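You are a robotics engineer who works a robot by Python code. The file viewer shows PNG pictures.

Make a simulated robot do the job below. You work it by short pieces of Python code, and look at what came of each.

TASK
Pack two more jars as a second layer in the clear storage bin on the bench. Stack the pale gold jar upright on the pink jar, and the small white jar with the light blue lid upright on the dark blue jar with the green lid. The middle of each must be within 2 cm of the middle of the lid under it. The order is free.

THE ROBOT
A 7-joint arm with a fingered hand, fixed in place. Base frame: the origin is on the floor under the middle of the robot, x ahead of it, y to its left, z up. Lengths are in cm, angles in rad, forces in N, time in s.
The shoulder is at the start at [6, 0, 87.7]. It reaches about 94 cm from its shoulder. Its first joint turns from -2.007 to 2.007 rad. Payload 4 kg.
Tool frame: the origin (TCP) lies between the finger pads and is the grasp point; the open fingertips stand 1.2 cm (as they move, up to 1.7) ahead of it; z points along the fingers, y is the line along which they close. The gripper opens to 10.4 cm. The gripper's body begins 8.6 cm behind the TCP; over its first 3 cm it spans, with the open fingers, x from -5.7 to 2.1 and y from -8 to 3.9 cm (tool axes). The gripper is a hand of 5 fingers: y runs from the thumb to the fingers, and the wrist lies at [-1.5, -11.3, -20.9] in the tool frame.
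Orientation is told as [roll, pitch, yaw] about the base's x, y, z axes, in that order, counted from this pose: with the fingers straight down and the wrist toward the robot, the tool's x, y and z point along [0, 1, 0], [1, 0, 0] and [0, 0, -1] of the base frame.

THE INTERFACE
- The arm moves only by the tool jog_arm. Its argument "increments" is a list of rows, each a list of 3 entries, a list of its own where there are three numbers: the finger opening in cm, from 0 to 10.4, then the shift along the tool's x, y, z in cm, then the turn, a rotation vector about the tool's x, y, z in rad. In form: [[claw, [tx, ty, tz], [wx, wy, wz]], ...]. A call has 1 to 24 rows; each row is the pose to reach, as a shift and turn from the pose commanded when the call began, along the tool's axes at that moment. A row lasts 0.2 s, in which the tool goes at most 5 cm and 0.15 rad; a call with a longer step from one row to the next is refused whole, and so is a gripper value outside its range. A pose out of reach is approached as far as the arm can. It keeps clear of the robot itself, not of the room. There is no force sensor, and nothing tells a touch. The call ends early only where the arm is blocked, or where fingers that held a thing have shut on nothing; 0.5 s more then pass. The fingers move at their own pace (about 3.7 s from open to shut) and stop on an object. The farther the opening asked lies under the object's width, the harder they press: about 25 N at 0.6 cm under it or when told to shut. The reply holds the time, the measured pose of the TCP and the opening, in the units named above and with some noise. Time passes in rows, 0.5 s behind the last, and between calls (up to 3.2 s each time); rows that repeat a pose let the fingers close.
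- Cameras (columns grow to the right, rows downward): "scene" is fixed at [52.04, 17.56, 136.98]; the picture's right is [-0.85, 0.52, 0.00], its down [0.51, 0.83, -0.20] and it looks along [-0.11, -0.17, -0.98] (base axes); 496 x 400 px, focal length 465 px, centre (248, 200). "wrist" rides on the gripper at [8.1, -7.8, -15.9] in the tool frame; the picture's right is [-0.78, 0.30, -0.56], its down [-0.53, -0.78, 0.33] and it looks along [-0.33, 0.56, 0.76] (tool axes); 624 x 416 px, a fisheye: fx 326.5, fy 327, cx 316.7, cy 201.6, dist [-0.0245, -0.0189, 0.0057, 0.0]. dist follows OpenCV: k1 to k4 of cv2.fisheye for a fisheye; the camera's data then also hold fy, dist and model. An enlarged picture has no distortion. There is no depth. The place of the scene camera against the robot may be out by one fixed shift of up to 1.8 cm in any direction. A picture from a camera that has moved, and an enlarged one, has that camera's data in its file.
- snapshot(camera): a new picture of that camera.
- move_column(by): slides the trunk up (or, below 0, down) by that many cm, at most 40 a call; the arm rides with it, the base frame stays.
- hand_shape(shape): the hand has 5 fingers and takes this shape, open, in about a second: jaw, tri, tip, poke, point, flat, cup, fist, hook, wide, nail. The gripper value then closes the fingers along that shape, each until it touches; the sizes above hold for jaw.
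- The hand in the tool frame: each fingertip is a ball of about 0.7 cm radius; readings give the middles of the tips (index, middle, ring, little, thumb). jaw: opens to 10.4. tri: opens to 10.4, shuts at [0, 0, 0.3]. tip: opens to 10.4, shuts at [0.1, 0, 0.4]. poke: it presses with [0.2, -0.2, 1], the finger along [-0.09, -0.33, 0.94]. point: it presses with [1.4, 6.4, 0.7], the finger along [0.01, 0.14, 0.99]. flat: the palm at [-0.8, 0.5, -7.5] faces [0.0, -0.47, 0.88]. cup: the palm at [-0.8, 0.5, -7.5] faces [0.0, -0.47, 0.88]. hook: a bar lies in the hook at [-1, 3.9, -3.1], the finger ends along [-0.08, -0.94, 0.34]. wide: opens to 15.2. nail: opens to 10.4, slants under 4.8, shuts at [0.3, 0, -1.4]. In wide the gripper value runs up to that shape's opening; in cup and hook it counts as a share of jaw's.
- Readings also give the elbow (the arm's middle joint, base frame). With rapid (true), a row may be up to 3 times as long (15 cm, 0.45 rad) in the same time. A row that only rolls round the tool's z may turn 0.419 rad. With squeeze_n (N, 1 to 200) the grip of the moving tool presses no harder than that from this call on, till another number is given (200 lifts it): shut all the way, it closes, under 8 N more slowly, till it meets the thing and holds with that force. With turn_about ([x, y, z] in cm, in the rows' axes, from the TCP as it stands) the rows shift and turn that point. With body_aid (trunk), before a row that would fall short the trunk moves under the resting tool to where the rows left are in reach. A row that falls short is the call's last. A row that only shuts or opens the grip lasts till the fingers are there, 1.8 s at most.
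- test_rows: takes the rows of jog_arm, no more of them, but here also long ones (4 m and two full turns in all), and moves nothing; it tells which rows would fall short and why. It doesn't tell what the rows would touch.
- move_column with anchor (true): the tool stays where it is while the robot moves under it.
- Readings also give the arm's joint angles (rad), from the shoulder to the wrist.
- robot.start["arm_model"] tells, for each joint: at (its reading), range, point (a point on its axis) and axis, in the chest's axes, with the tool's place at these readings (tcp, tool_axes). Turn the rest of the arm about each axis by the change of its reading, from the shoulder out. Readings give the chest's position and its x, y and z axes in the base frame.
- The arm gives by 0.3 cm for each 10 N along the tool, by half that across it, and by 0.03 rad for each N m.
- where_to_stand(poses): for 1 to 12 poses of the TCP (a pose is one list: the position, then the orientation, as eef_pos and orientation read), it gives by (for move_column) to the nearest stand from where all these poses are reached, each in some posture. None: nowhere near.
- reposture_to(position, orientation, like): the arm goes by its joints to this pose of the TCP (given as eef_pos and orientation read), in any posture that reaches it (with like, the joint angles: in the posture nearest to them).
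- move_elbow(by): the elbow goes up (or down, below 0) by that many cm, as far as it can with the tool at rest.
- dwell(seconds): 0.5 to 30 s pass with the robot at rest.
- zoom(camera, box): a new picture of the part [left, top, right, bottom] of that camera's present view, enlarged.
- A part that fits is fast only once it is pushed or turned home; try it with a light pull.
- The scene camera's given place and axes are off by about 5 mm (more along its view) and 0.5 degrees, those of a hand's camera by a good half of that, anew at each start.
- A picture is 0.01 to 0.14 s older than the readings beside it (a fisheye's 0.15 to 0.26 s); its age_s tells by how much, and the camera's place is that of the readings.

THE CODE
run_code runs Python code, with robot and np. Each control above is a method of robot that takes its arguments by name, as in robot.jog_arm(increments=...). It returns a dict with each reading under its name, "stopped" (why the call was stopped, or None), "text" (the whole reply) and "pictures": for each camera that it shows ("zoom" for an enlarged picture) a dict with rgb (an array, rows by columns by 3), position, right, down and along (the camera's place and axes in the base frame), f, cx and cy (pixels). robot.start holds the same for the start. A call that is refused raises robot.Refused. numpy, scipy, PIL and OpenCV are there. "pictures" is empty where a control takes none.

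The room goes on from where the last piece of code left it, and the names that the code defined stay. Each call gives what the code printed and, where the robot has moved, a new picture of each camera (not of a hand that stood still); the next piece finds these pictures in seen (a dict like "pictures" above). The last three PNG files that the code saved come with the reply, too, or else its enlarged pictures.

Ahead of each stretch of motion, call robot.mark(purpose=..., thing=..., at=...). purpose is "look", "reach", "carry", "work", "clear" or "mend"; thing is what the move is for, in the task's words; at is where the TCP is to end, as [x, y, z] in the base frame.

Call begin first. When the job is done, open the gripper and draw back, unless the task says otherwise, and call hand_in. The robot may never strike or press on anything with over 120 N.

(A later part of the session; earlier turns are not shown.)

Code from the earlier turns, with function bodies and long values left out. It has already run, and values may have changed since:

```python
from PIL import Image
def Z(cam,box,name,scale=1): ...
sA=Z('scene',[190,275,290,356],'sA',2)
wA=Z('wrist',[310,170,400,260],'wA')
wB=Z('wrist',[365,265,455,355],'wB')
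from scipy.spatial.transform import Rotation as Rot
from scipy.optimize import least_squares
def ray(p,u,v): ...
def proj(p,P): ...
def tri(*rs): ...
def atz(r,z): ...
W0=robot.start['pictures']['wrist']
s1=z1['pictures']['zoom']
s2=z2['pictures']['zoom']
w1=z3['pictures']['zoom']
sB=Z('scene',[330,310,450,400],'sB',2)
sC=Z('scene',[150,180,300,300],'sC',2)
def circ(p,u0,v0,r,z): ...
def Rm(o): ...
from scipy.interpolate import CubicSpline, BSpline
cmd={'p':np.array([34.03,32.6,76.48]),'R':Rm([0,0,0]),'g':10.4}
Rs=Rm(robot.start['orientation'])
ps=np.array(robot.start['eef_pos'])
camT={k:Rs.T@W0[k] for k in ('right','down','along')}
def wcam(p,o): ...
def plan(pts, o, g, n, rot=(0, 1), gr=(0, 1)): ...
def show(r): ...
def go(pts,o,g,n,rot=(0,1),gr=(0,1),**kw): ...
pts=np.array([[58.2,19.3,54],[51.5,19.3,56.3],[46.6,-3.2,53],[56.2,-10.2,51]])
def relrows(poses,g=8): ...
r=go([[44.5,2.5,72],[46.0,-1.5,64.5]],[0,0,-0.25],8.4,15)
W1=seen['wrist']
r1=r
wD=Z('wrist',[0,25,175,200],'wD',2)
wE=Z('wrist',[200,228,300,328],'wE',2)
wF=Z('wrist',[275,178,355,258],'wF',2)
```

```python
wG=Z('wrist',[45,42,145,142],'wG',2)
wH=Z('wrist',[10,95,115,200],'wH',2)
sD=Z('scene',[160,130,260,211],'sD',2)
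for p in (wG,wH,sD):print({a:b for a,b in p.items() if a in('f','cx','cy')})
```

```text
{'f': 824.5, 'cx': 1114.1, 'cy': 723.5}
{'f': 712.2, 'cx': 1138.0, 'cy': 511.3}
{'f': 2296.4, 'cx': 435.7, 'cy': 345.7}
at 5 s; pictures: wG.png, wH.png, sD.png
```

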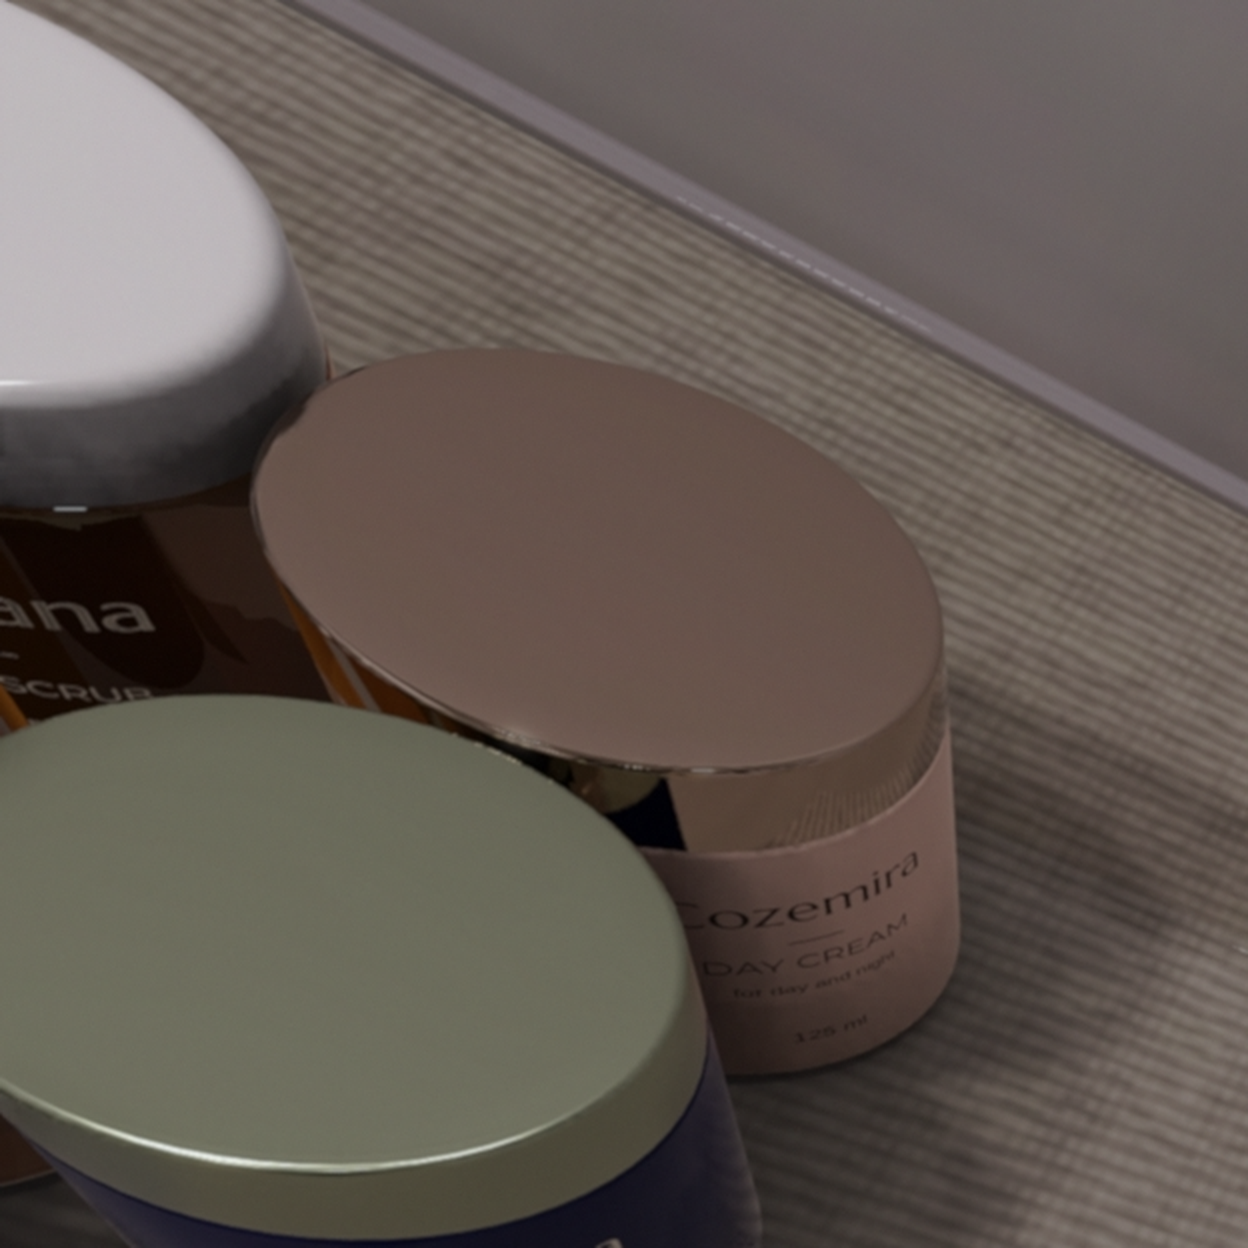

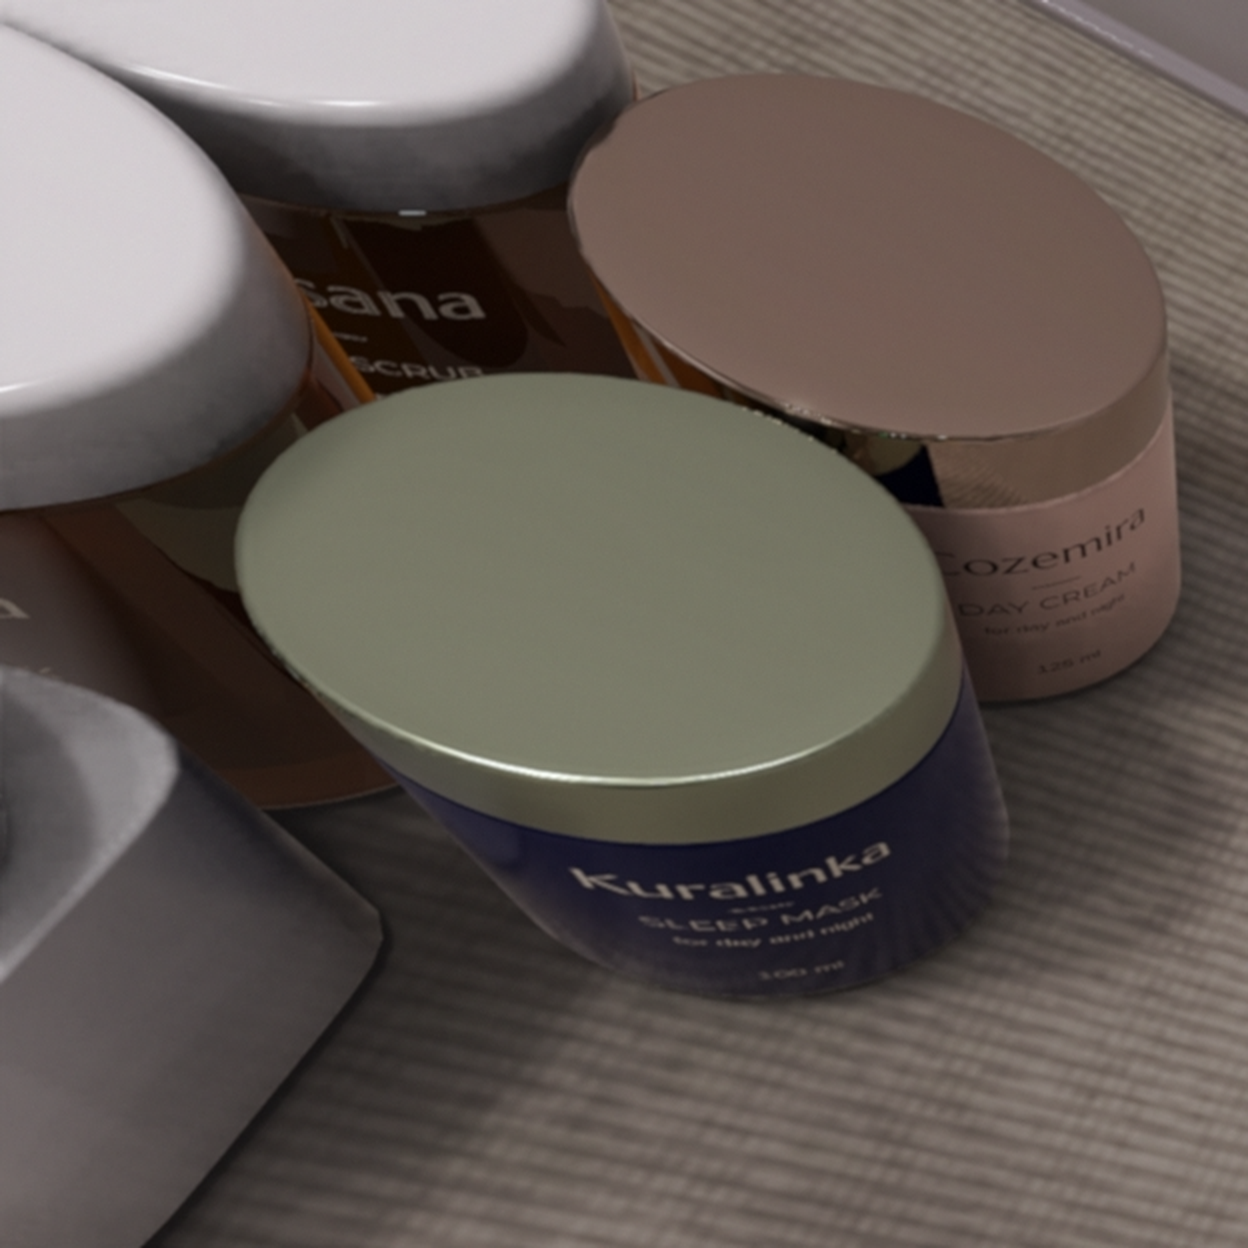

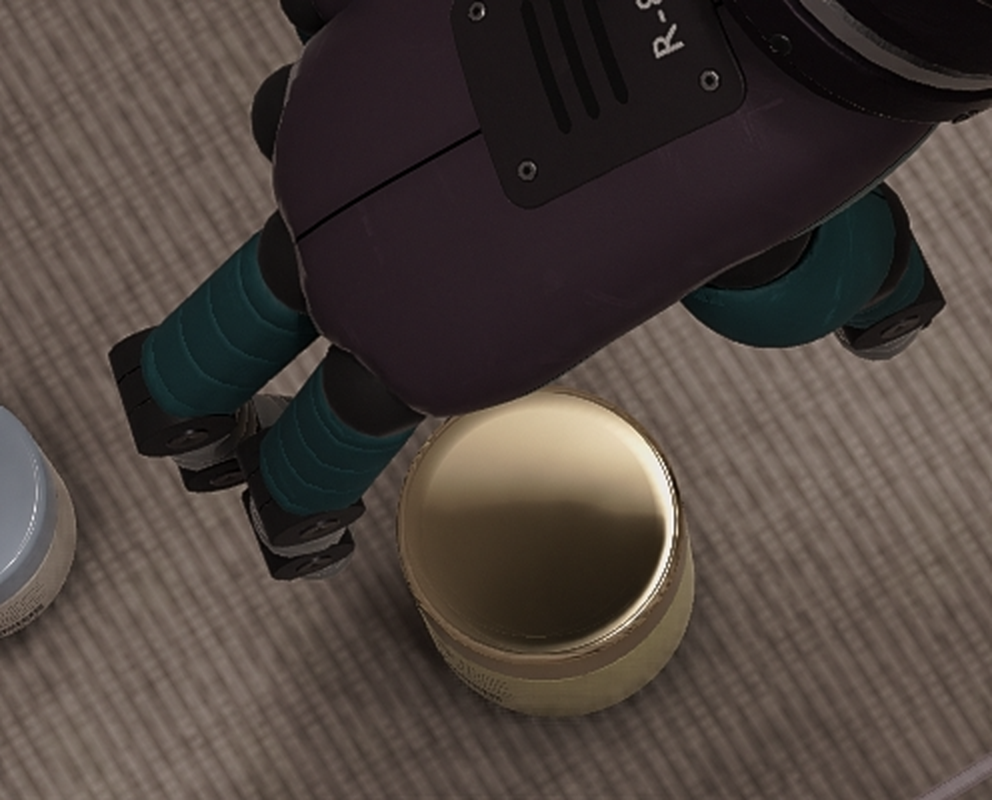

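```python
H=lambda L:[(u/2-.25,v/2-.25) for u,v in L]
def ring(u,v,r,rv=None):
    rv=rv or r
    return [(u+r*np.cos(a),v+rv*np.sin(a)) for a in np.arange(6)*np.pi/3]
obs=[
('pink','W1',wG,H([(256,490),(300,410),(400,358),(490,349),(600,360),(700,389),(800,437),(900,530),(938,630),(905,712),(830,755),(710,770),(600,758),(500,732),(400,685),(320,622)])),
('pink','S',sA,H([(140,500),(170,383),(250,305),(340,286),(447,332),(500,405),(516,470),(503,545),(440,638),(330,678),(240,658),(170,592)])),
('green','W1',wH,H([(238,550),(270,470),(370,403),(530,373),(680,390),(820,443),(910,520),(942,610),(910,685),(820,752),(650,781),(520,771),(400,735),(290,660)])),
('green','S',sA,H([(478,275),(655,94),(830,270),(655,455),(530,150),(778,145),(780,397),(530,398)])),
('green','W0',wA,[(190,239),(130,270),(108,340),(125,410),(170,472),(240,501),(300,472),(324,400),(305,320),(255,262)]),
('gold','W1',wE,H([(745,216),(880,252),(990,358),(1052,560),(1010,735),(900,845),(750,880),(620,845),(510,745),(447,570),(470,410),(560,280)])),
('gold','S',sD,H([(398,520),(540,388),(682,515),(540,657),(440,617),(640,617),(640,425)])),
('gold','W0',wB,[(257,295),(272,335),(295,360),(322,370),(350,355),(362,325)]),
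('blue','W1',wF,H([(530,320),(480,385),(463,480),(490,590),(545,690),(630,760),(720,790),(810,772),(880,705),(908,610),(830,388),(800,348)])),
('blue','S',s2,[(68,183),(116,134),(163,180),(116,226),(82,149),(150,148),(149,213),(82,215)]),
('wfar','W1',wD,H([(233,755),(270,718),(330,709),(420,722),(500,757),(550,802),(560,840),(530,868),(470,878),(400,871),(330,848),(260,803)])),
('wfar','S',s1,ring(155.5,300,46.5,49)),
('wfar','W0',w1,[(406,163),(378,177),(371,200),(380,226),(440,175),(462,208)]),
('wmid','W1',wD,H([(2,880),(50,828),(160,810),(280,828),(370,875),(415,935),(385,980),(270,998),(160,985),(60,945)])),
('wmid','S',s1,ring(233,247,44.5,46)),
('wmid','W0',w1,[(385,247),(353,262),(344,292),(360,332),(402,355),(432,342),(443,312)]),
# bottoms (share x,y with the tops)
('gold_b','W1',wE,H([(242,635),(250,560),(285,475),(255,725),(300,815),(380,895),(450,927),(520,936)])),
('gold_b','S',sD,H([(560,717),(500,706),(450,668),(620,704),(670,665),(694,600)])),
('gold_b','W0',wB,[(153,347),(170,366),(195,376)]),
('blue_b','W1',wF,H([(256,600),(268,530),(270,680),(320,775),(400,858),(500,896)])),
('blue_b','S',s2,[(126,243),(150,237),(168,222),(177,198)]),
('pink_b','W1',wG,H([(730,1075),(800,1072),(880,1050),(940,1000),(958,950)])),
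('green_b','W1',wH,H([(620,972),(700,992),(780,997),(880,977),(970,920),(1005,850)])),
]
poseR={'W0':(ps,Rs),'W1':(np.array(r1['eef_pos']),Rm(r1['orientation']))}
def tipw(r,i):return np.array(r['eef_pos'])+Rm(r['orientation'])@np.array(r['fingertips'][i])
known=[('W1',wF,(339,126),tipw(r1,0),.1),('W1',wF,(479,226),tipw(r1,1),.1),('S',sD,(438,158),tipw(r1,4),.2),('S',sB,(212,55),tipw(robot.start,3),.25)]
init={'pink':[58.2,19.3,55,3.3],'green':[51.5,19.3,56,3],'gold':[46.6,-3.2,53,2.6],'blue':[56.2,-10.2,52,2.2],'wfar':[58.4,26.2,57,3.1],'wmid':[52.1,25.8,57.6,3]}
bots=['gold_b','blue_b','pink_b','green_b']
def cray(x,view,p,u,v):
    o,d=ray(p,u,v)
    if view=='S':return o+x[0:3],Rot.from_rotvec(x[3:6]).apply(d)
    R=poseR[view][1] if isinstance(view,str) else view
    rv=R@x[9:12]
    if isinstance(view,str):
        i=list(poseR).index(view);rv=rv+x[12+3*i:15+3*i]
    return o+R@x[6:9],Rot.from_rotvec(rv).apply(d)
def solve():
    nc=12+3*len(poseR);names=list(init)
    sig=np.r_[[.8]*3,[.007]*3,[.2]*3,[.004]*3,[.002]*(3*len(poseR))]
    def f(x):
        res=list(x[:nc]/sig)
        C={n:x[nc+4*i:nc+4*i+4] for i,n in enumerate(names)}
        k=nc+4*len(names)
        for i,b in enumerate(bots):
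            t=C[b[:-2]];C[b]=np.r_[t[:2],x[k+2*i],t[3]+x[k+2*i+1]];res.append(x[k+2*i+1]/.1)
        for n,view,p,L in obs:
            c=C[n]
            for u,v in L:
                q=atz(cray(x,view,p,u,v),c[2]);res.append((np.linalg.norm(q[:2]-c[:2])-c[3])/.08)
        for view,p,uv,X,s in known:
            o,d=cray(x,view,p,*uv);res+=list(np.cross(X-o,d)/s)
        return np.array(res)
    x0=np.r_[np.zeros(nc),np.concatenate([init[n] for n in names]),[48,0]*len(bots)]
    s=least_squares(f,x0,x_scale='jac');sd=np.sqrt(np.diag(np.linalg.inv(s.jac.T@s.jac)))
    print('rms',np.sqrt(np.mean(s.fun**2)),'cam',s.x[:nc].round(3))
    for i,n in enumerate(names):print(n,s.x[nc+4*i:nc+4*i+4].round(2),sd[nc+4*i:nc+4*i+4].round(2))
    k=nc+4*len(names)
    for i,b in enumerate(bots):print(b,s.x[k+2*i:k+2*i+2].round(2),sd[k+2*i:k+2*i+2].round(2))
    print('known',s.fun[-3*len(known):].round(1))
    return s.x
X=solve()
print('rim near corner',tri(cray(X,'S',sC,380,81),cray(X,'W1',W1,155,301)))
print('rim far corner',tri(cray(X,'S',sC,52,289),cray(X,'W1',wD,530,502)))
for z in (59,60):print([atz(cray(X,'W1',wD,u/2,v/2),z).round(2) for u,v in [(1000,972),(750,832),(500,697),(200,540)]],[atz(cray(X,'S',sA,u/2,v/2),z).round(2) for u,v in [(0,388),(232,795)]])
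```

```text
rms 0.5032235678080762 cam [ 0.285  0.114  0.33   0.    -0.005 -0.    -0.034 -0.013 -0.198 -0.
  0.001 -0.    -0.     0.001 -0.002 -0.    -0.001  0.002]
pink [58.75 19.38 56.14  3.24] [0.13 0.1  0.18 0.02]
green [52.12 19.34 56.24  3.05] [0.12 0.1  0.17 0.02]
gold [47.27 -3.13 53.21  2.65] [0.11 0.12 0.22 0.02]
blue [ 56.87 -10.15  51.38   2.19] [0.14 0.15 0.23 0.02]
wfar [58.84 25.99 56.93  3.07] [0.13 0.1  0.18 0.02]
wmid [52.64 25.79 57.48  2.88] [0.12 0.1  0.17 0.02]
gold_b [48.07  0.08] [0.26 0.04]
blue_b [48.16  0.06] [0.27 0.06]
pink_b [4.828e+01 2.000e-02] [0.26 0.07]
green_b [48.33 -0.  ] [0.32 0.07]
known [ 0.2  0.9 -0.4 -0.1 -0.  -0.   0.1 -0.6  0.1  0.4 -0.9 -0.3]
rim near corner (array([42.15,  6.06, 58.99]), [0.01, 0.01])
rim far corner (array([61.91,  6.57, 59.09]), [0.11, 0.11])
[array([61.97,  9.38, 59.  ]), array([62.25, 18.54, 59.  ]), array([62.25, 25.11, 59.  ]), array([62.09, 30.84, 59.  ])] [array([62.37, 15.21, 59.  ]), array([62.38, 22.77, 59.  ])]
[array([60.98,  9.32, 60.  ]), array([61.24, 18.05, 60.  ]), array([61.25, 24.32, 60.  ]), array([61.09, 29.79, 60.  ])] [array([62.24, 15.25, 60.  ]), array([62.25, 22.7 , 60.  ])]
at 5 s; pictures: none, as the robot has not moved
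```

```python
cmd['p']=np.array(r1['eef_pos'])
robot.mark(purpose='reach',thing='pale gold jar',at=[47.27,-3.13,51.55])
r=go([[47.27,-3.13,60],[47.27,-3.13,56],[47.27,-3.13,51.55]],[0,0,-0.5],8.0,10,rot=(0,0.7))
r2=r
```

```text
{'stopped': None, 't': 7.3, 'eef_pos': [47.22, -3.12, 51.38], 'orientation': [-0.003, 0.005, -0.502], 'opening': 8.11, 'fingertips': [[0.93, 4.77, 0.39], [-0.82, 4.61, 0.39], [-2.51, -0.77, -5.54], [-3.65, -0.85, -6.19], [0.04, -4.73, 0.34]], 'joint angles': [0.148, 0.984, 0.185, 2.126, 0.649, -0.691, -0.248], 'elbow': [34.78, -4.25, 107.26]}
at 7 s; pictures: scene, wrist
```

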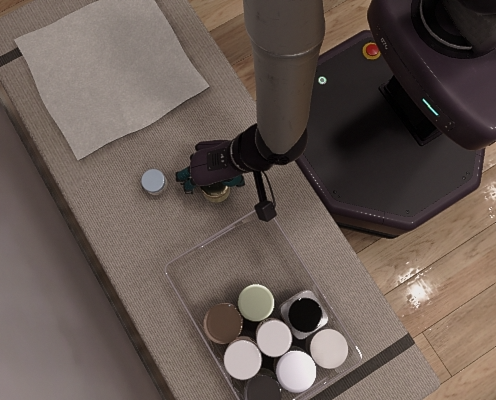

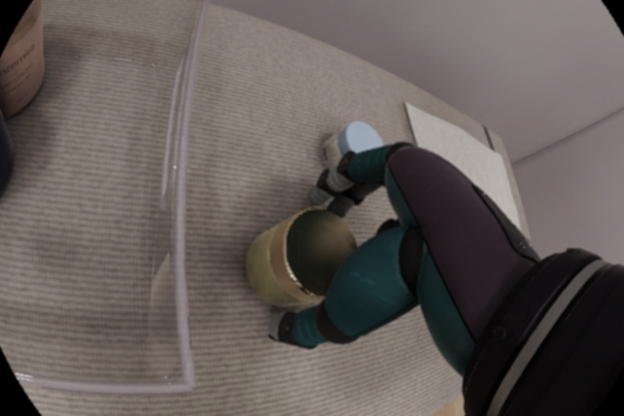

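```python
from PIL import ImageDraw
def ccam(p,view):
    c=dict(p)
    if isinstance(view,str) and view=='S':dp=X[0:3];rv=X[3:6]
    else:
        R=poseR[view][1] if isinstance(view,str) else view
        dp=R@X[6:9];rv=R@X[9:12]
    c['position']=p['position']+dp
    for k in('right','down','along'):c[k]=Rot.from_rotvec(rv).apply(p[k])
    return c
def overlay(p,view,circles,name,pts=()):
    im=Image.fromarray(p['rgb']).resize((p['rgb'].shape[1]*2,p['rgb'].shape[0]*2),Image.LANCZOS);d=ImageDraw.Draw(im);c=ccam(p,view)
    a=np.linspace(0,2*np.pi,48,endpoint=False)
    for x,y,z,rr in circles:
        for u,v in proj(c,np.c_[x+rr*np.cos(a),y+rr*np.sin(a),z+0*a])*2:d.ellipse([u-1.5,v-1.5,u+1.5,v+1.5],fill='red')
    for q in pts:
        u,v=proj(c,q)[0]*2;d.ellipse([u-4,v-4,u+4,v+4],fill='yellow')
    im.save(name+'.png')
wI=Z('wrist',[230,180,400,350],'wI')
overlay(wI,Rm(r2['orientation']),[(47.27,-3.13,53.21,2.65),(47.27,-3.13,48.07,2.73)],'wI',[tipw(r2,i) for i in(0,1,4)])
wJ=Z('wrist',[310,105,400,195],'wJ')
overlay(wJ,Rm(r2['orientation']),[(56.87,-10.15,51.38,2.19),(56.87,-10.15,48.16,2.25)],'wJ')
print(wI['position'],seen['wrist']['position'])
```

```text
[44.26  7.6  67.56] [44.26  7.6  67.56]
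at 7 s; pictures: wI.png, wJ.png
```

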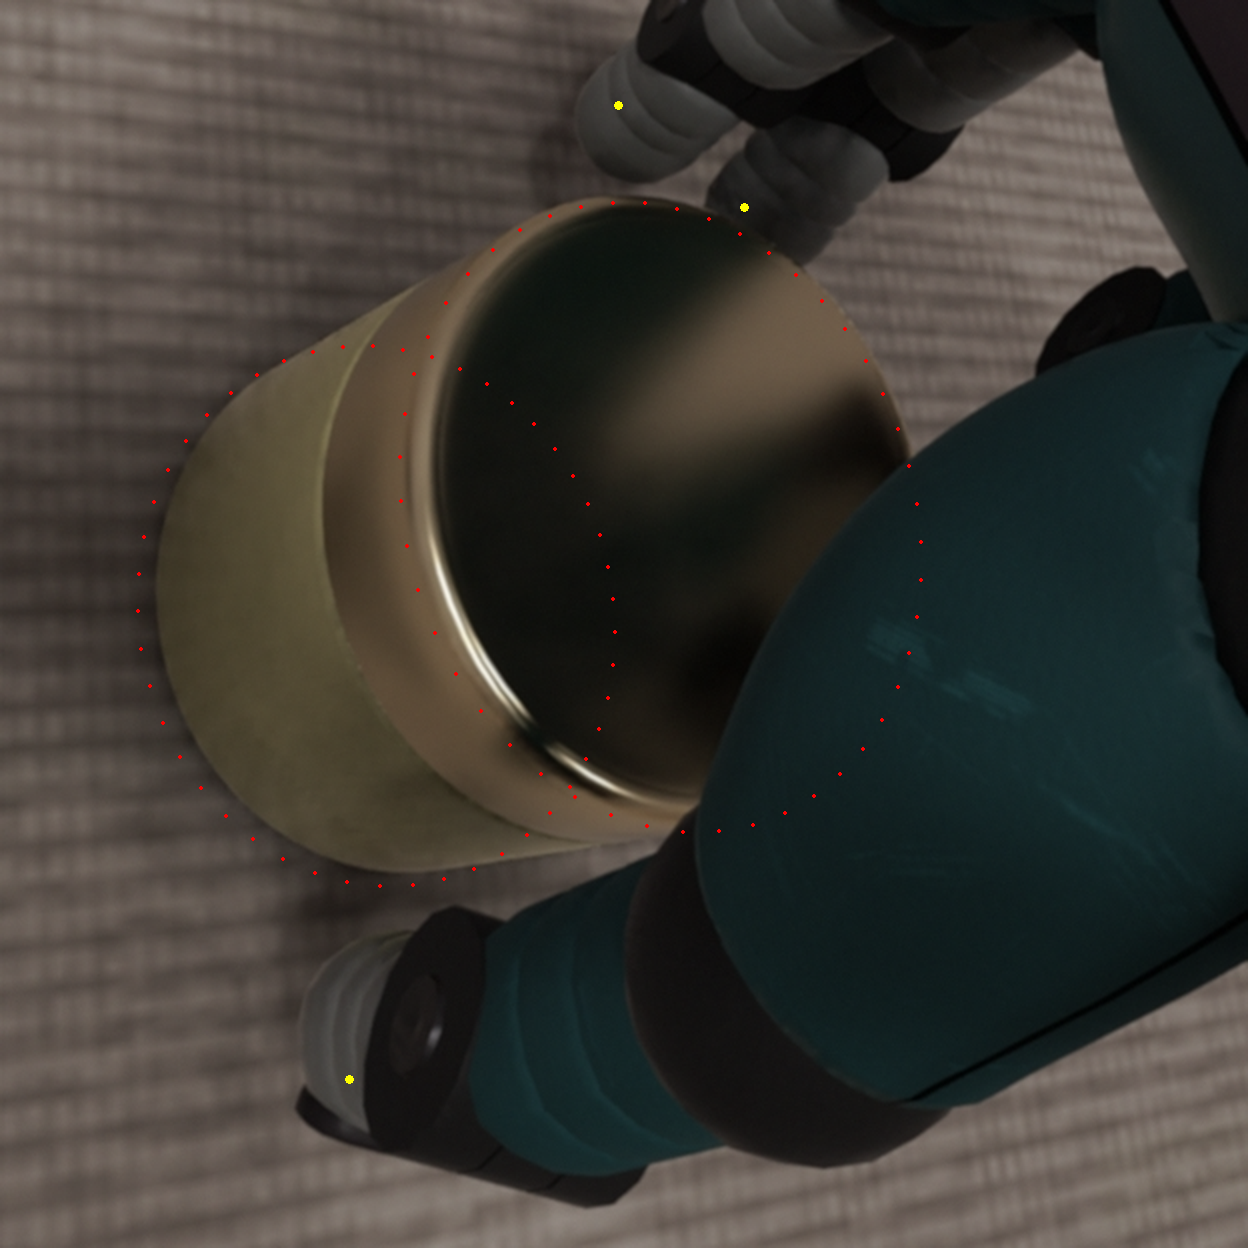

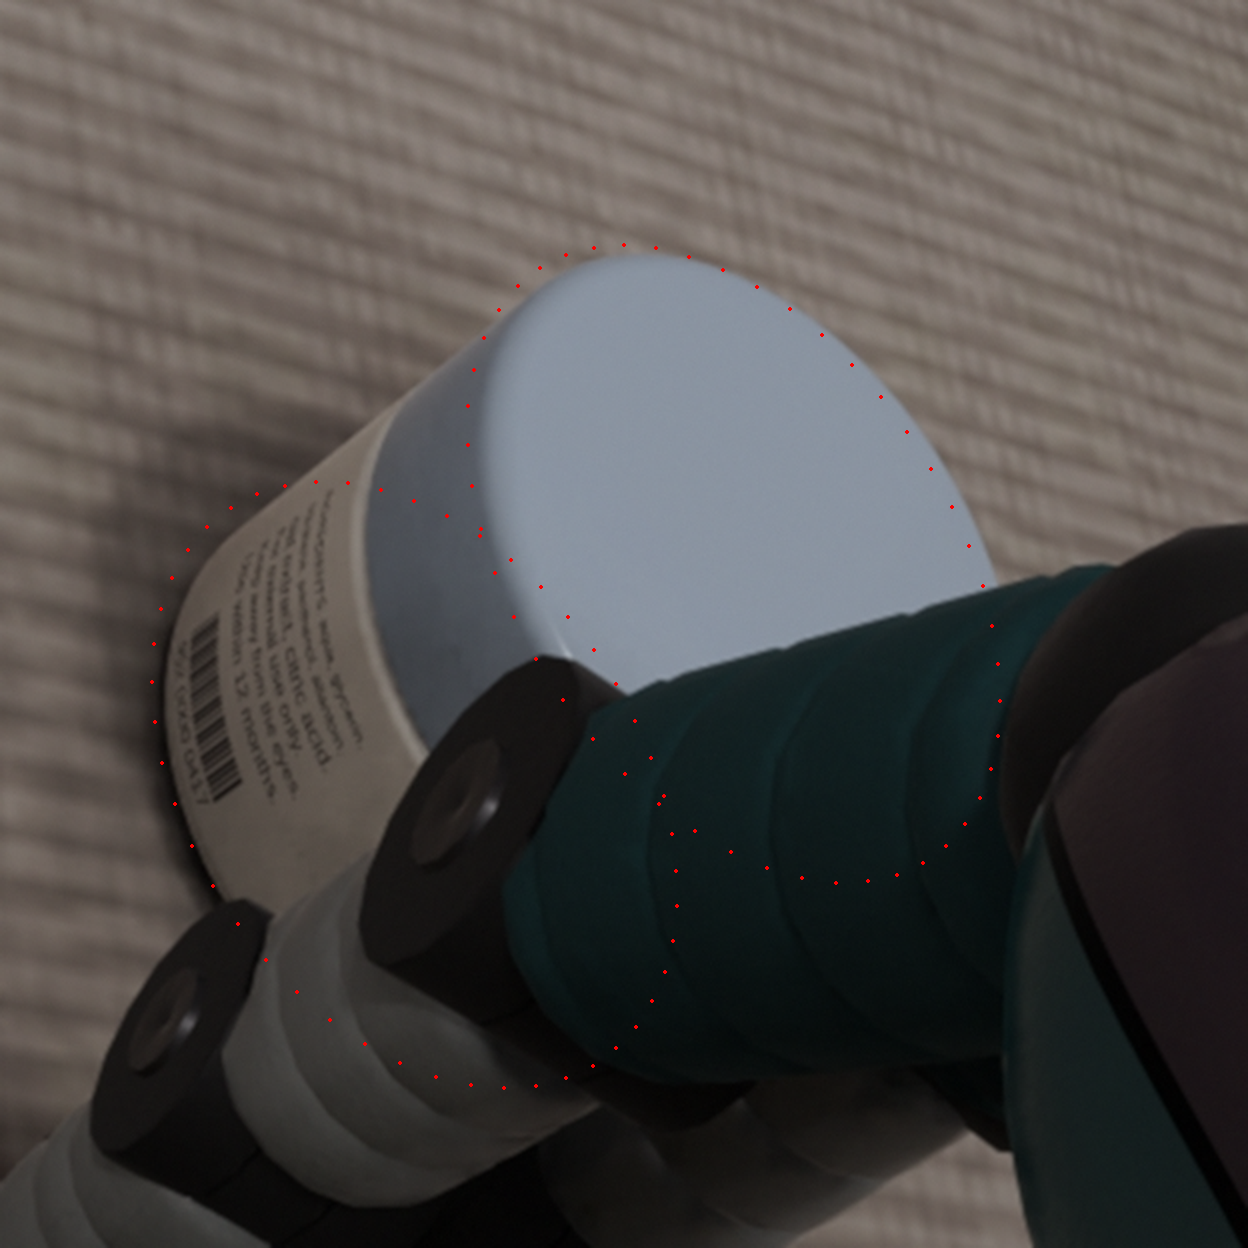

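```python
r=robot.jog_arm(increments=[[4.0,[0,0,0],[0,0,0]]],squeeze_n=14);cmd['g']=4.0;show(r);r3=r
wK=Z('wrist',[230,180,400,350],'wK')
overlay(wK,Rm(r3['orientation']),[(47.27,-3.13,53.21,2.65),(47.27,-3.13,48.07,2.73)],'wK',[tipw(r3,i) for i in(0,1,4)])
```

```text
{'stopped': None, 't': 8.9, 'eef_pos': [47.21, -3.12, 51.33], 'orientation': [-0.003, 0.005, -0.502], 'opening': 4.61, 'fingertips': [[0.9, 2.89, 0.4], [-0.98, 2.8, 0.45], [-2.44, -0.7, -6.18], [-3.65, -0.82, -6.68], [0.12, -3.25, 0.28]], 'joint angles': [0.148, 0.986, 0.185, 2.126, 0.648, -0.691, -0.248], 'elbow': [34.98, -4.26, 107.28]}
at 9 s; pictures: scene, wrist, wK.png
```

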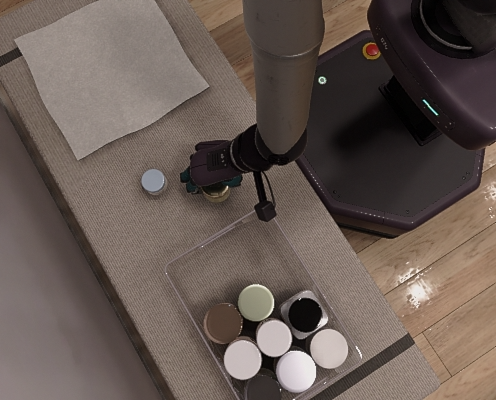

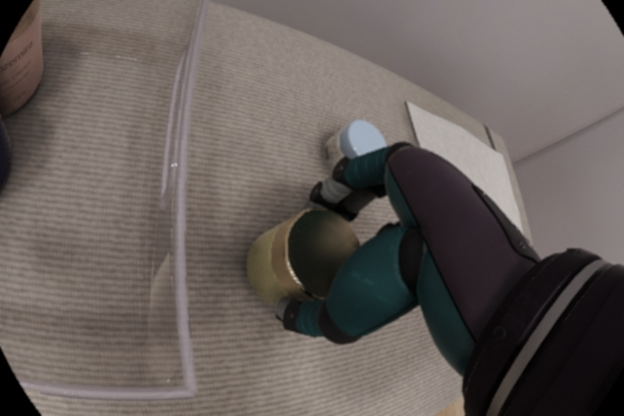

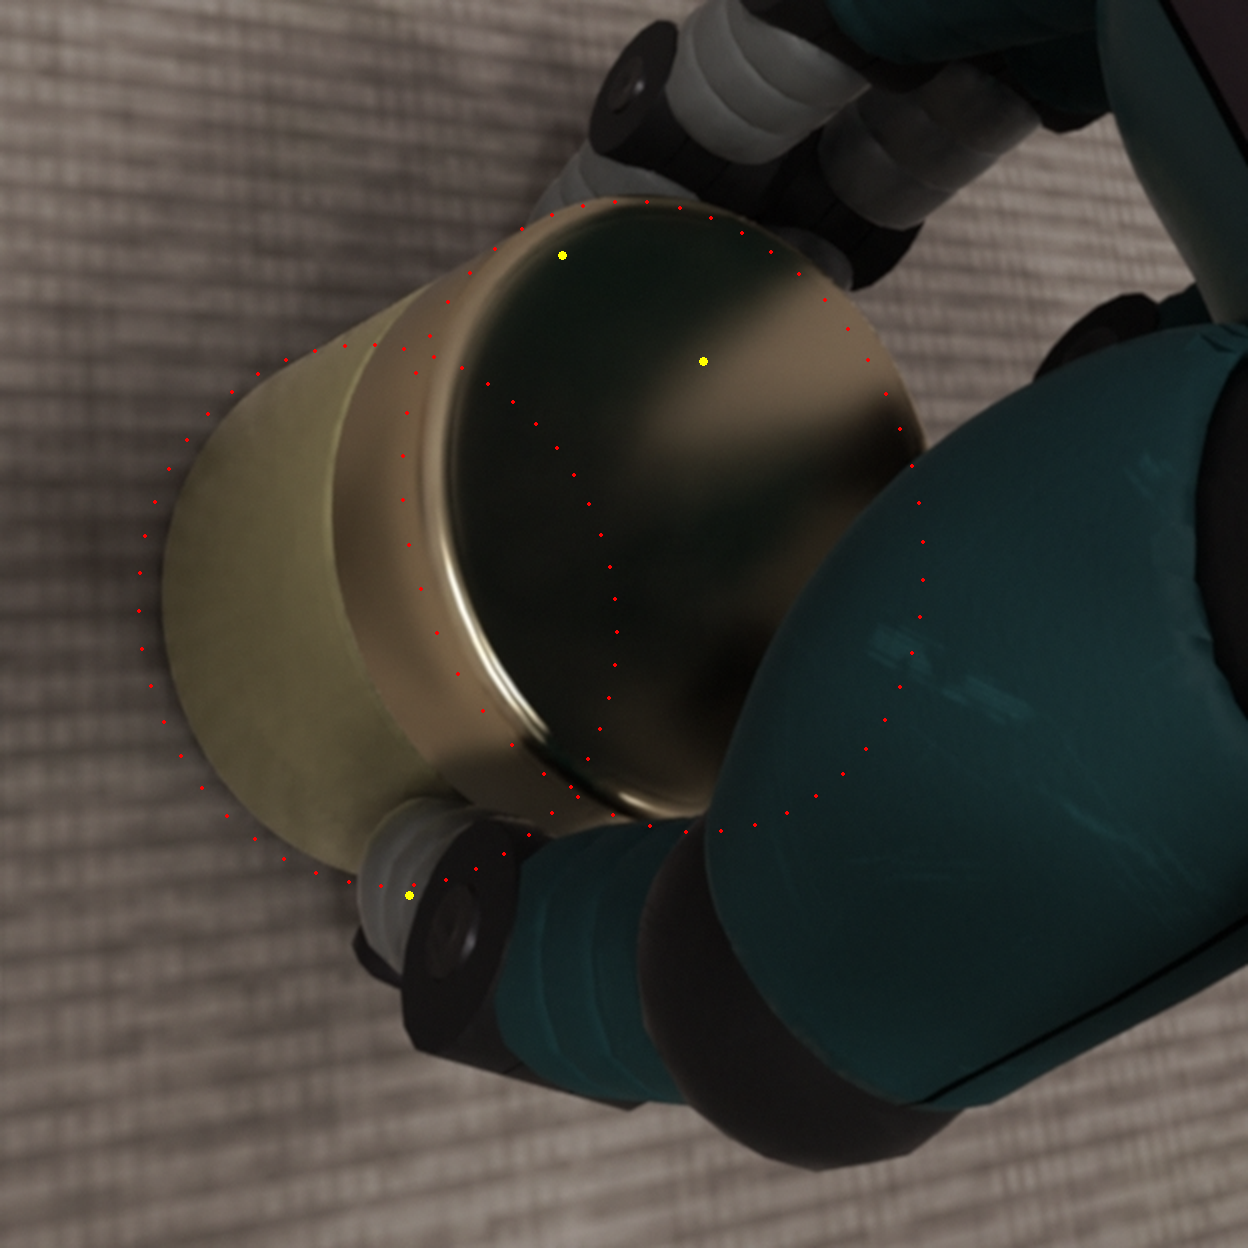

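```python
P=[[47.27,-3.13,66],[58.7,19.3,67],[58.7,19.3,61.8]];o=[0,0,-1.2]
rows,path=plan(P,o,4.0,20,rot=(0.15,0.9))
t=robot.test_rows(increments=rows)['text'];print(t);print(path.round(1).tolist())
if t.startswith('every row'):
    robot.mark(purpose='carry',thing='pale gold jar',at=[58.7,19.3,59.6])
    r=go(P,o,4.0,20,rot=(0.15,0.9));r4=r
```

```text
every row is in reach
fingertips at the last pose, as now bent (base frame): [[60.4, 16.9, 61.3], [58.7, 16.4, 61.3], [56.1, 19.1, 67.9], [54.9, 18.8, 68.4], [57.5, 22.4, 61.4]]
[[47.3, -3.1, 51.8], [47.3, -3.1, 52.6], [47.3, -3.1, 53.8], [47.4, -2.9, 55.4], [47.6, -2.6, 57.3], [47.9, -2.0, 59.4], [48.4, -1.0, 61.5], [49.1, 0.5, 63.5], [50.2, 2.5, 65.0], [51.3, 4.8, 66.0], [52.6, 7.3, 66.4], [53.8, 9.7, 66.5], [55.0, 12.0, 66.5], [56.1, 14.1, 66.2], [57.1, 16.1, 65.7], [57.9, 17.6, 65.0], [58.4, 18.7, 63.9], [58.6, 19.2, 62.8], [58.7, 19.3, 62.1], [58.7, 19.3, 61.8]]
{'stopped': None, 't': 13.4, 'eef_pos': [58.52, 19.33, 61.78], 'orientation': [-0.001, 0.0, -1.193], 'opening': 4.56, 'fingertips': [[0.9, 2.89, 0.4], [-0.82, 2.79, 0.41], [-2.55, -0.43, -6.6], [-3.72, -0.62, -7.09], [0.08, -3.39, 0.23]], 'joint angles': [-0.374, 1.028, 0.304, 1.312, 2.159, -1.208, -0.84], 'elbow': [33.82, 10.91, 105.67]}
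at 13 s; pictures: scene, wrist
```

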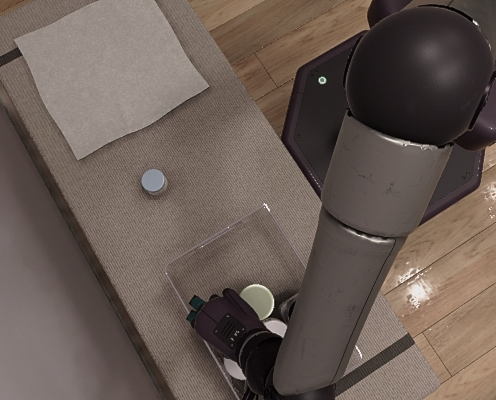

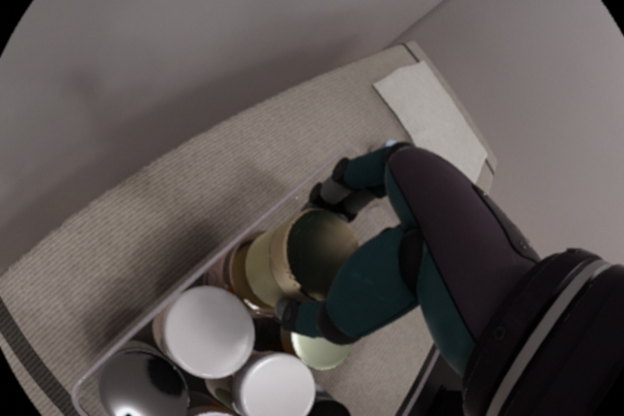

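```python
wL=Z('wrist',[150,185,370,405],'wL')
R3=Rm(r3['orientation']);R4=Rm(r4['orientation'])
def carry(q,ra,rb):return np.array(rb['eef_pos'])+Rm(rb['orientation'])@Rm(ra['orientation']).T@(np.array(q)-ra['eef_pos'])
gt=carry([47.15,-3.15,53.3],r3,r4);gb=carry([47.15,-3.15,48.2],r3,r4);print(gt,gb)
overlay(wL,R4,[(58.75,19.38,56.14,3.24),(52.12,19.34,56.24,3.05),(58.84,25.99,56.93,3.07),(*gt,2.62),(*gb,2.65)],'wL')
wM=Z('wrist',[230,180,400,350],'wM',2)
```

```text
[58.44734936 19.35282195 63.74967029] [58.46623615 19.33288277 58.64974424]
at 13 s; pictures: wL.png, wM.png
```

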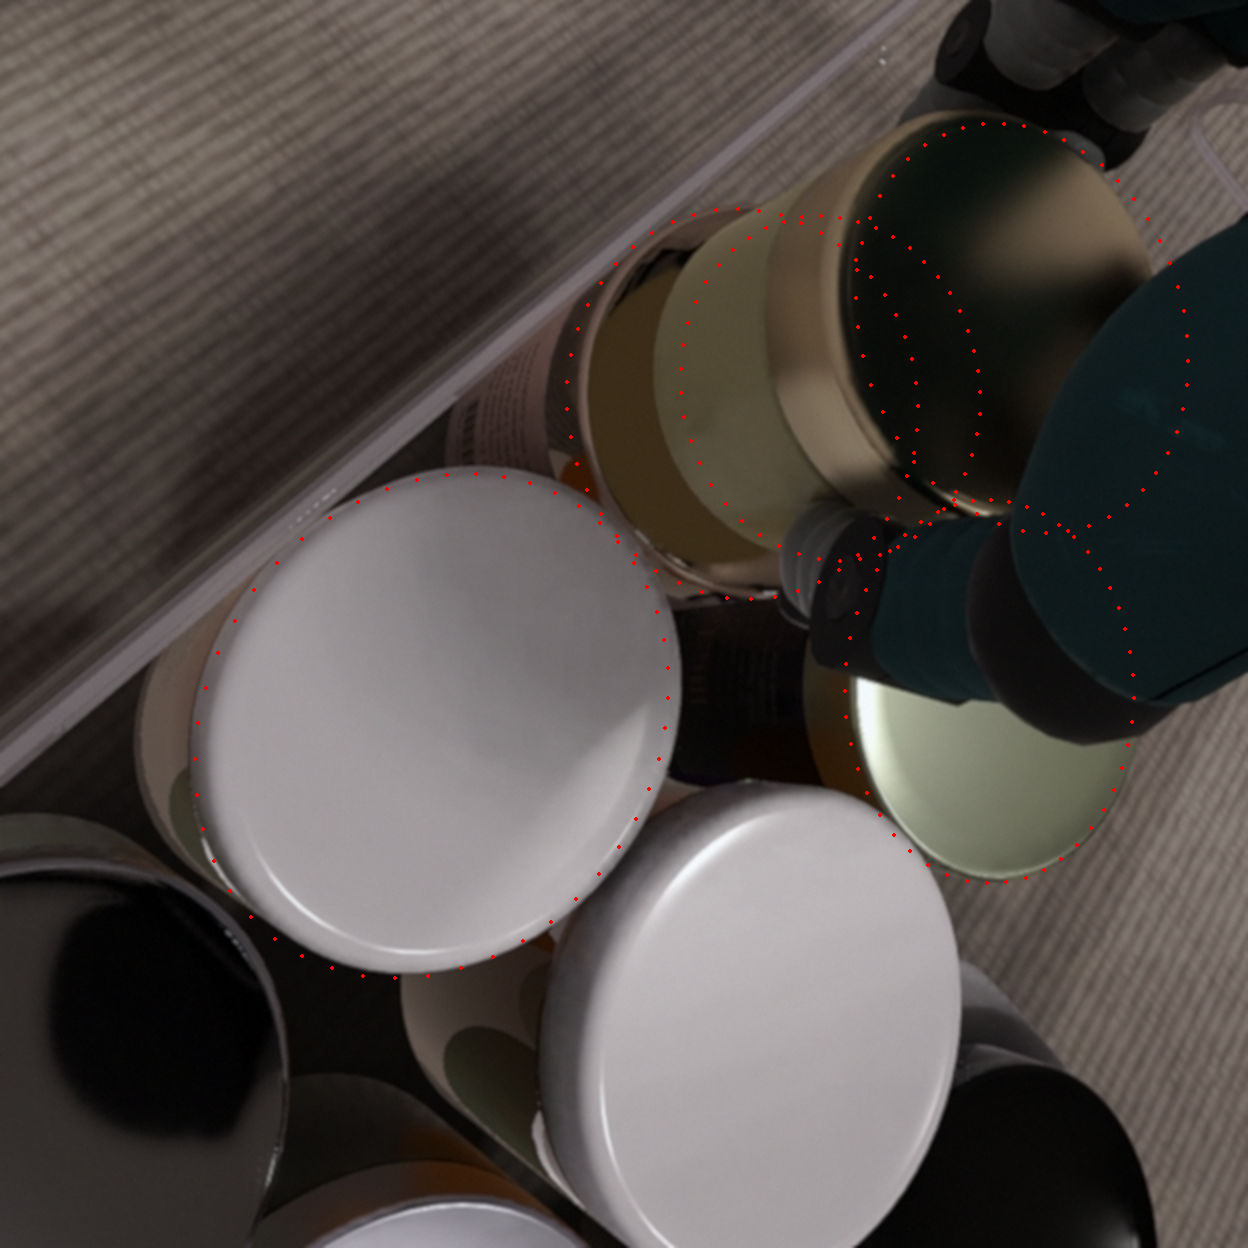

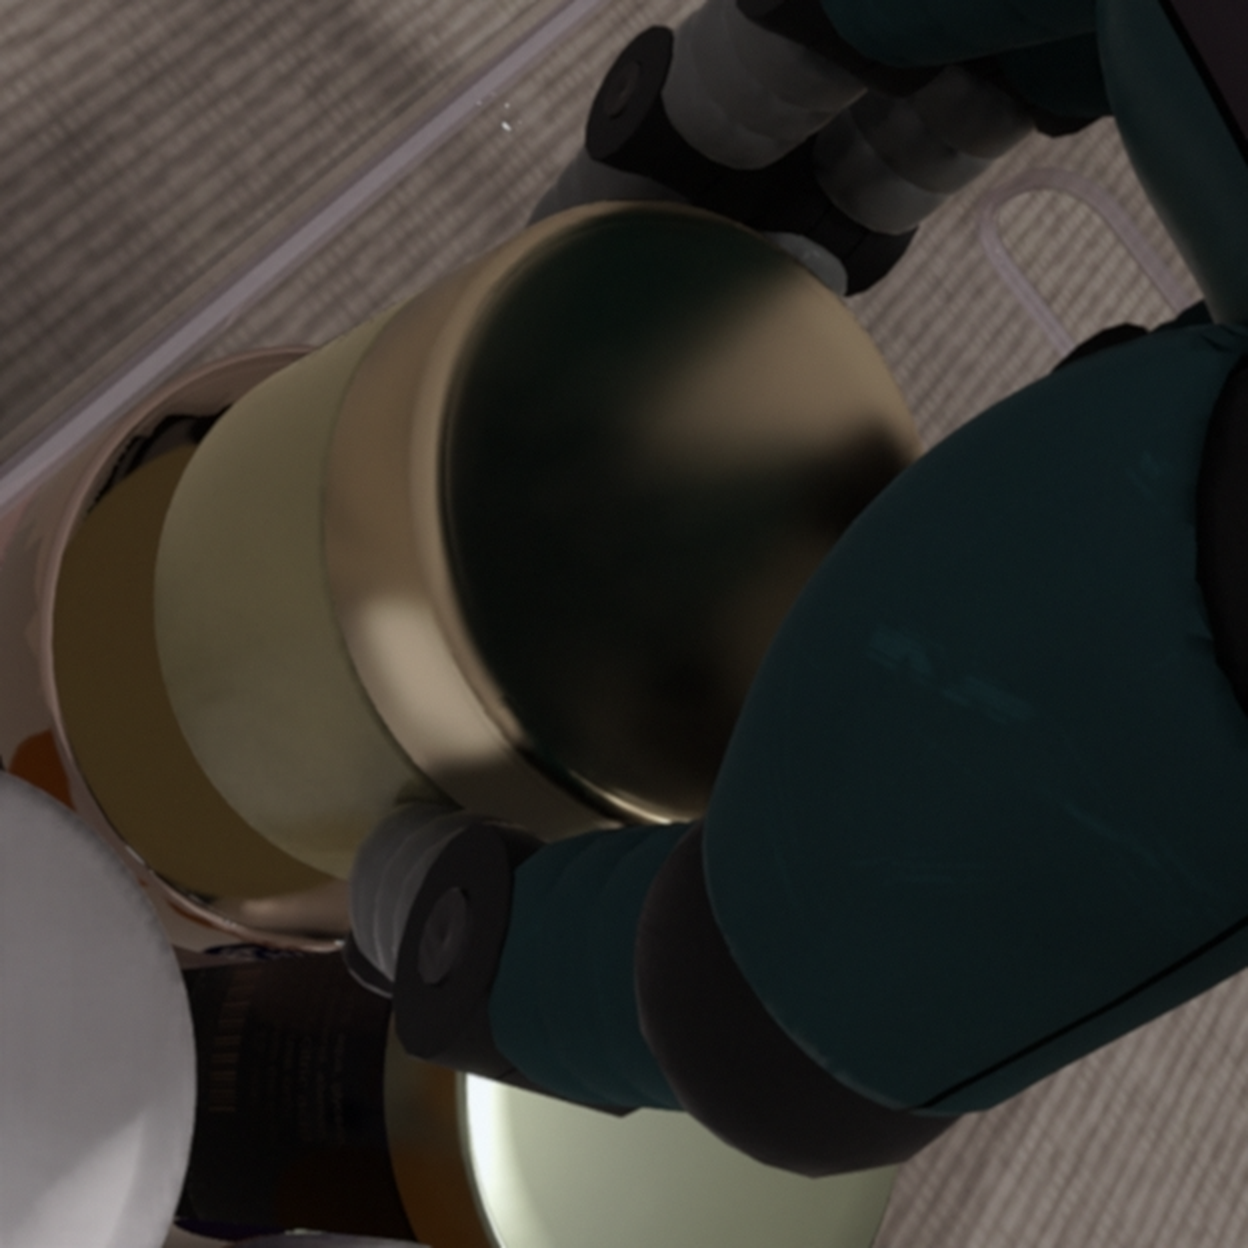

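```python
poseR['W2']=(np.array(r2['eef_pos']),Rm(r2['orientation']));poseR['W4']=(np.array(r4['eef_pos']),R4)
obs+=[('gold','W2',wI,H([(620,196),(740,222),(840,310),(905,440),(520,228),(450,320),(420,460),(438,600),(510,725),(600,795),(690,818)])),
('gold_b','W2',wI,H([(157,585),(175,480),(215,415),(175,690),(230,790),(320,857),(410,872)])),
('blue','W2',wJ,H([(640,253),(560,275),(500,350),(484,450),(510,570),(560,650),(760,285),(880,375),(960,495),(995,580)])),
('blue_b','W2',wJ,H([(168,700),(175,620),(205,555),(180,800),(215,890)])),
('pink','W4',wM,H([(290,346),(220,357),(140,405),(75,510),(48,620),(60,740),(125,850),(220,925),(320,947)])),
('green','W4',wL,H([(856,700),(868,775),(895,828),(945,868),(1000,879),(1070,852),(1115,795),(1130,745)])),
('wfar','W4',wL,H([(470,466),(580,495),(655,575),(681,680),(650,815),(560,915),(410,970),(280,925),(205,830),(195,720),(240,590),(340,505)])),
]
X=solve()
print('rim',[atz(cray(X,'W4',wL,u/2,v/2),59.05).round(2) for u,v in [(0,768),(330,497),(700,180),(905,0)]])
```

```text
rms 0.5542746647769002 cam [ 0.186  0.217  0.393 -0.001 -0.006 -0.001 -0.017 -0.146 -0.199 -0.003
  0.001  0.    -0.     0.001 -0.002 -0.001 -0.002  0.001  0.001  0.
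  0.     0.001 -0.     0.001]
pink [58.71 19.32 56.27  3.23] [0.07 0.07 0.12 0.01]
green [52.12 19.32 56.27  3.05] [0.07 0.07 0.12 0.01]
gold [47.26 -3.16 53.2   2.65] [0.06 0.08 0.16 0.02]
blue [ 56.86 -10.22  51.39   2.19] [0.08 0.09 0.15 0.02]
wfar [58.87 25.97 56.97  3.1 ] [0.08 0.07 0.12 0.01]
wmid [52.65 25.78 57.51  2.89] [0.08 0.07 0.12 0.02]
gold_b [48.11  0.07] [0.2  0.03]
blue_b [4.805e+01 2.000e-02] [0.18 0.05]
pink_b [4.846e+01 3.000e-02] [0.21 0.07]
green_b [48.42 -0.  ] [0.28 0.07]
known [ 0.   1.1 -0.7 -0.4  0.3 -0.4 -0.  -0.4  0.1  0.5 -0.8 -0.3]
rim [array([62.28, 29.9 , 59.05]), array([62.23, 25.95, 59.05]), array([62.29, 19.33, 59.05]), array([62.41, 13.95, 59.05])]
at 13 s; pictures: none, as the robot has not moved
```

```python
robot.mark(purpose='carry',thing='pale gold jar',at=[58.7,19.3,59.6])
r=go([[58.78,19.28,59.6]],[0,0,-1.2],4.0,6);r5=r
wN=Z('wrist',[230,180,400,350],'wN',2)
```

```text
{'stopped': None, 't': 14.9, 'eef_pos': [58.57, 19.27, 59.64], 'orientation': [-0.001, -0.001, -1.203], 'opening': 4.56, 'fingertips': [[0.9, 2.89, 0.4], [-0.82, 2.75, 0.23], [-2.55, -0.43, -6.6], [-3.72, -0.62, -7.09], [0.08, -3.39, 0.23]], 'joint angles': [-0.391, 1.068, 0.276, 1.293, 2.166, -1.185, -0.824], 'elbow': [34.42, 11.68, 104.86]}
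at 15 s; pictures: scene, wrist, wN.png
```

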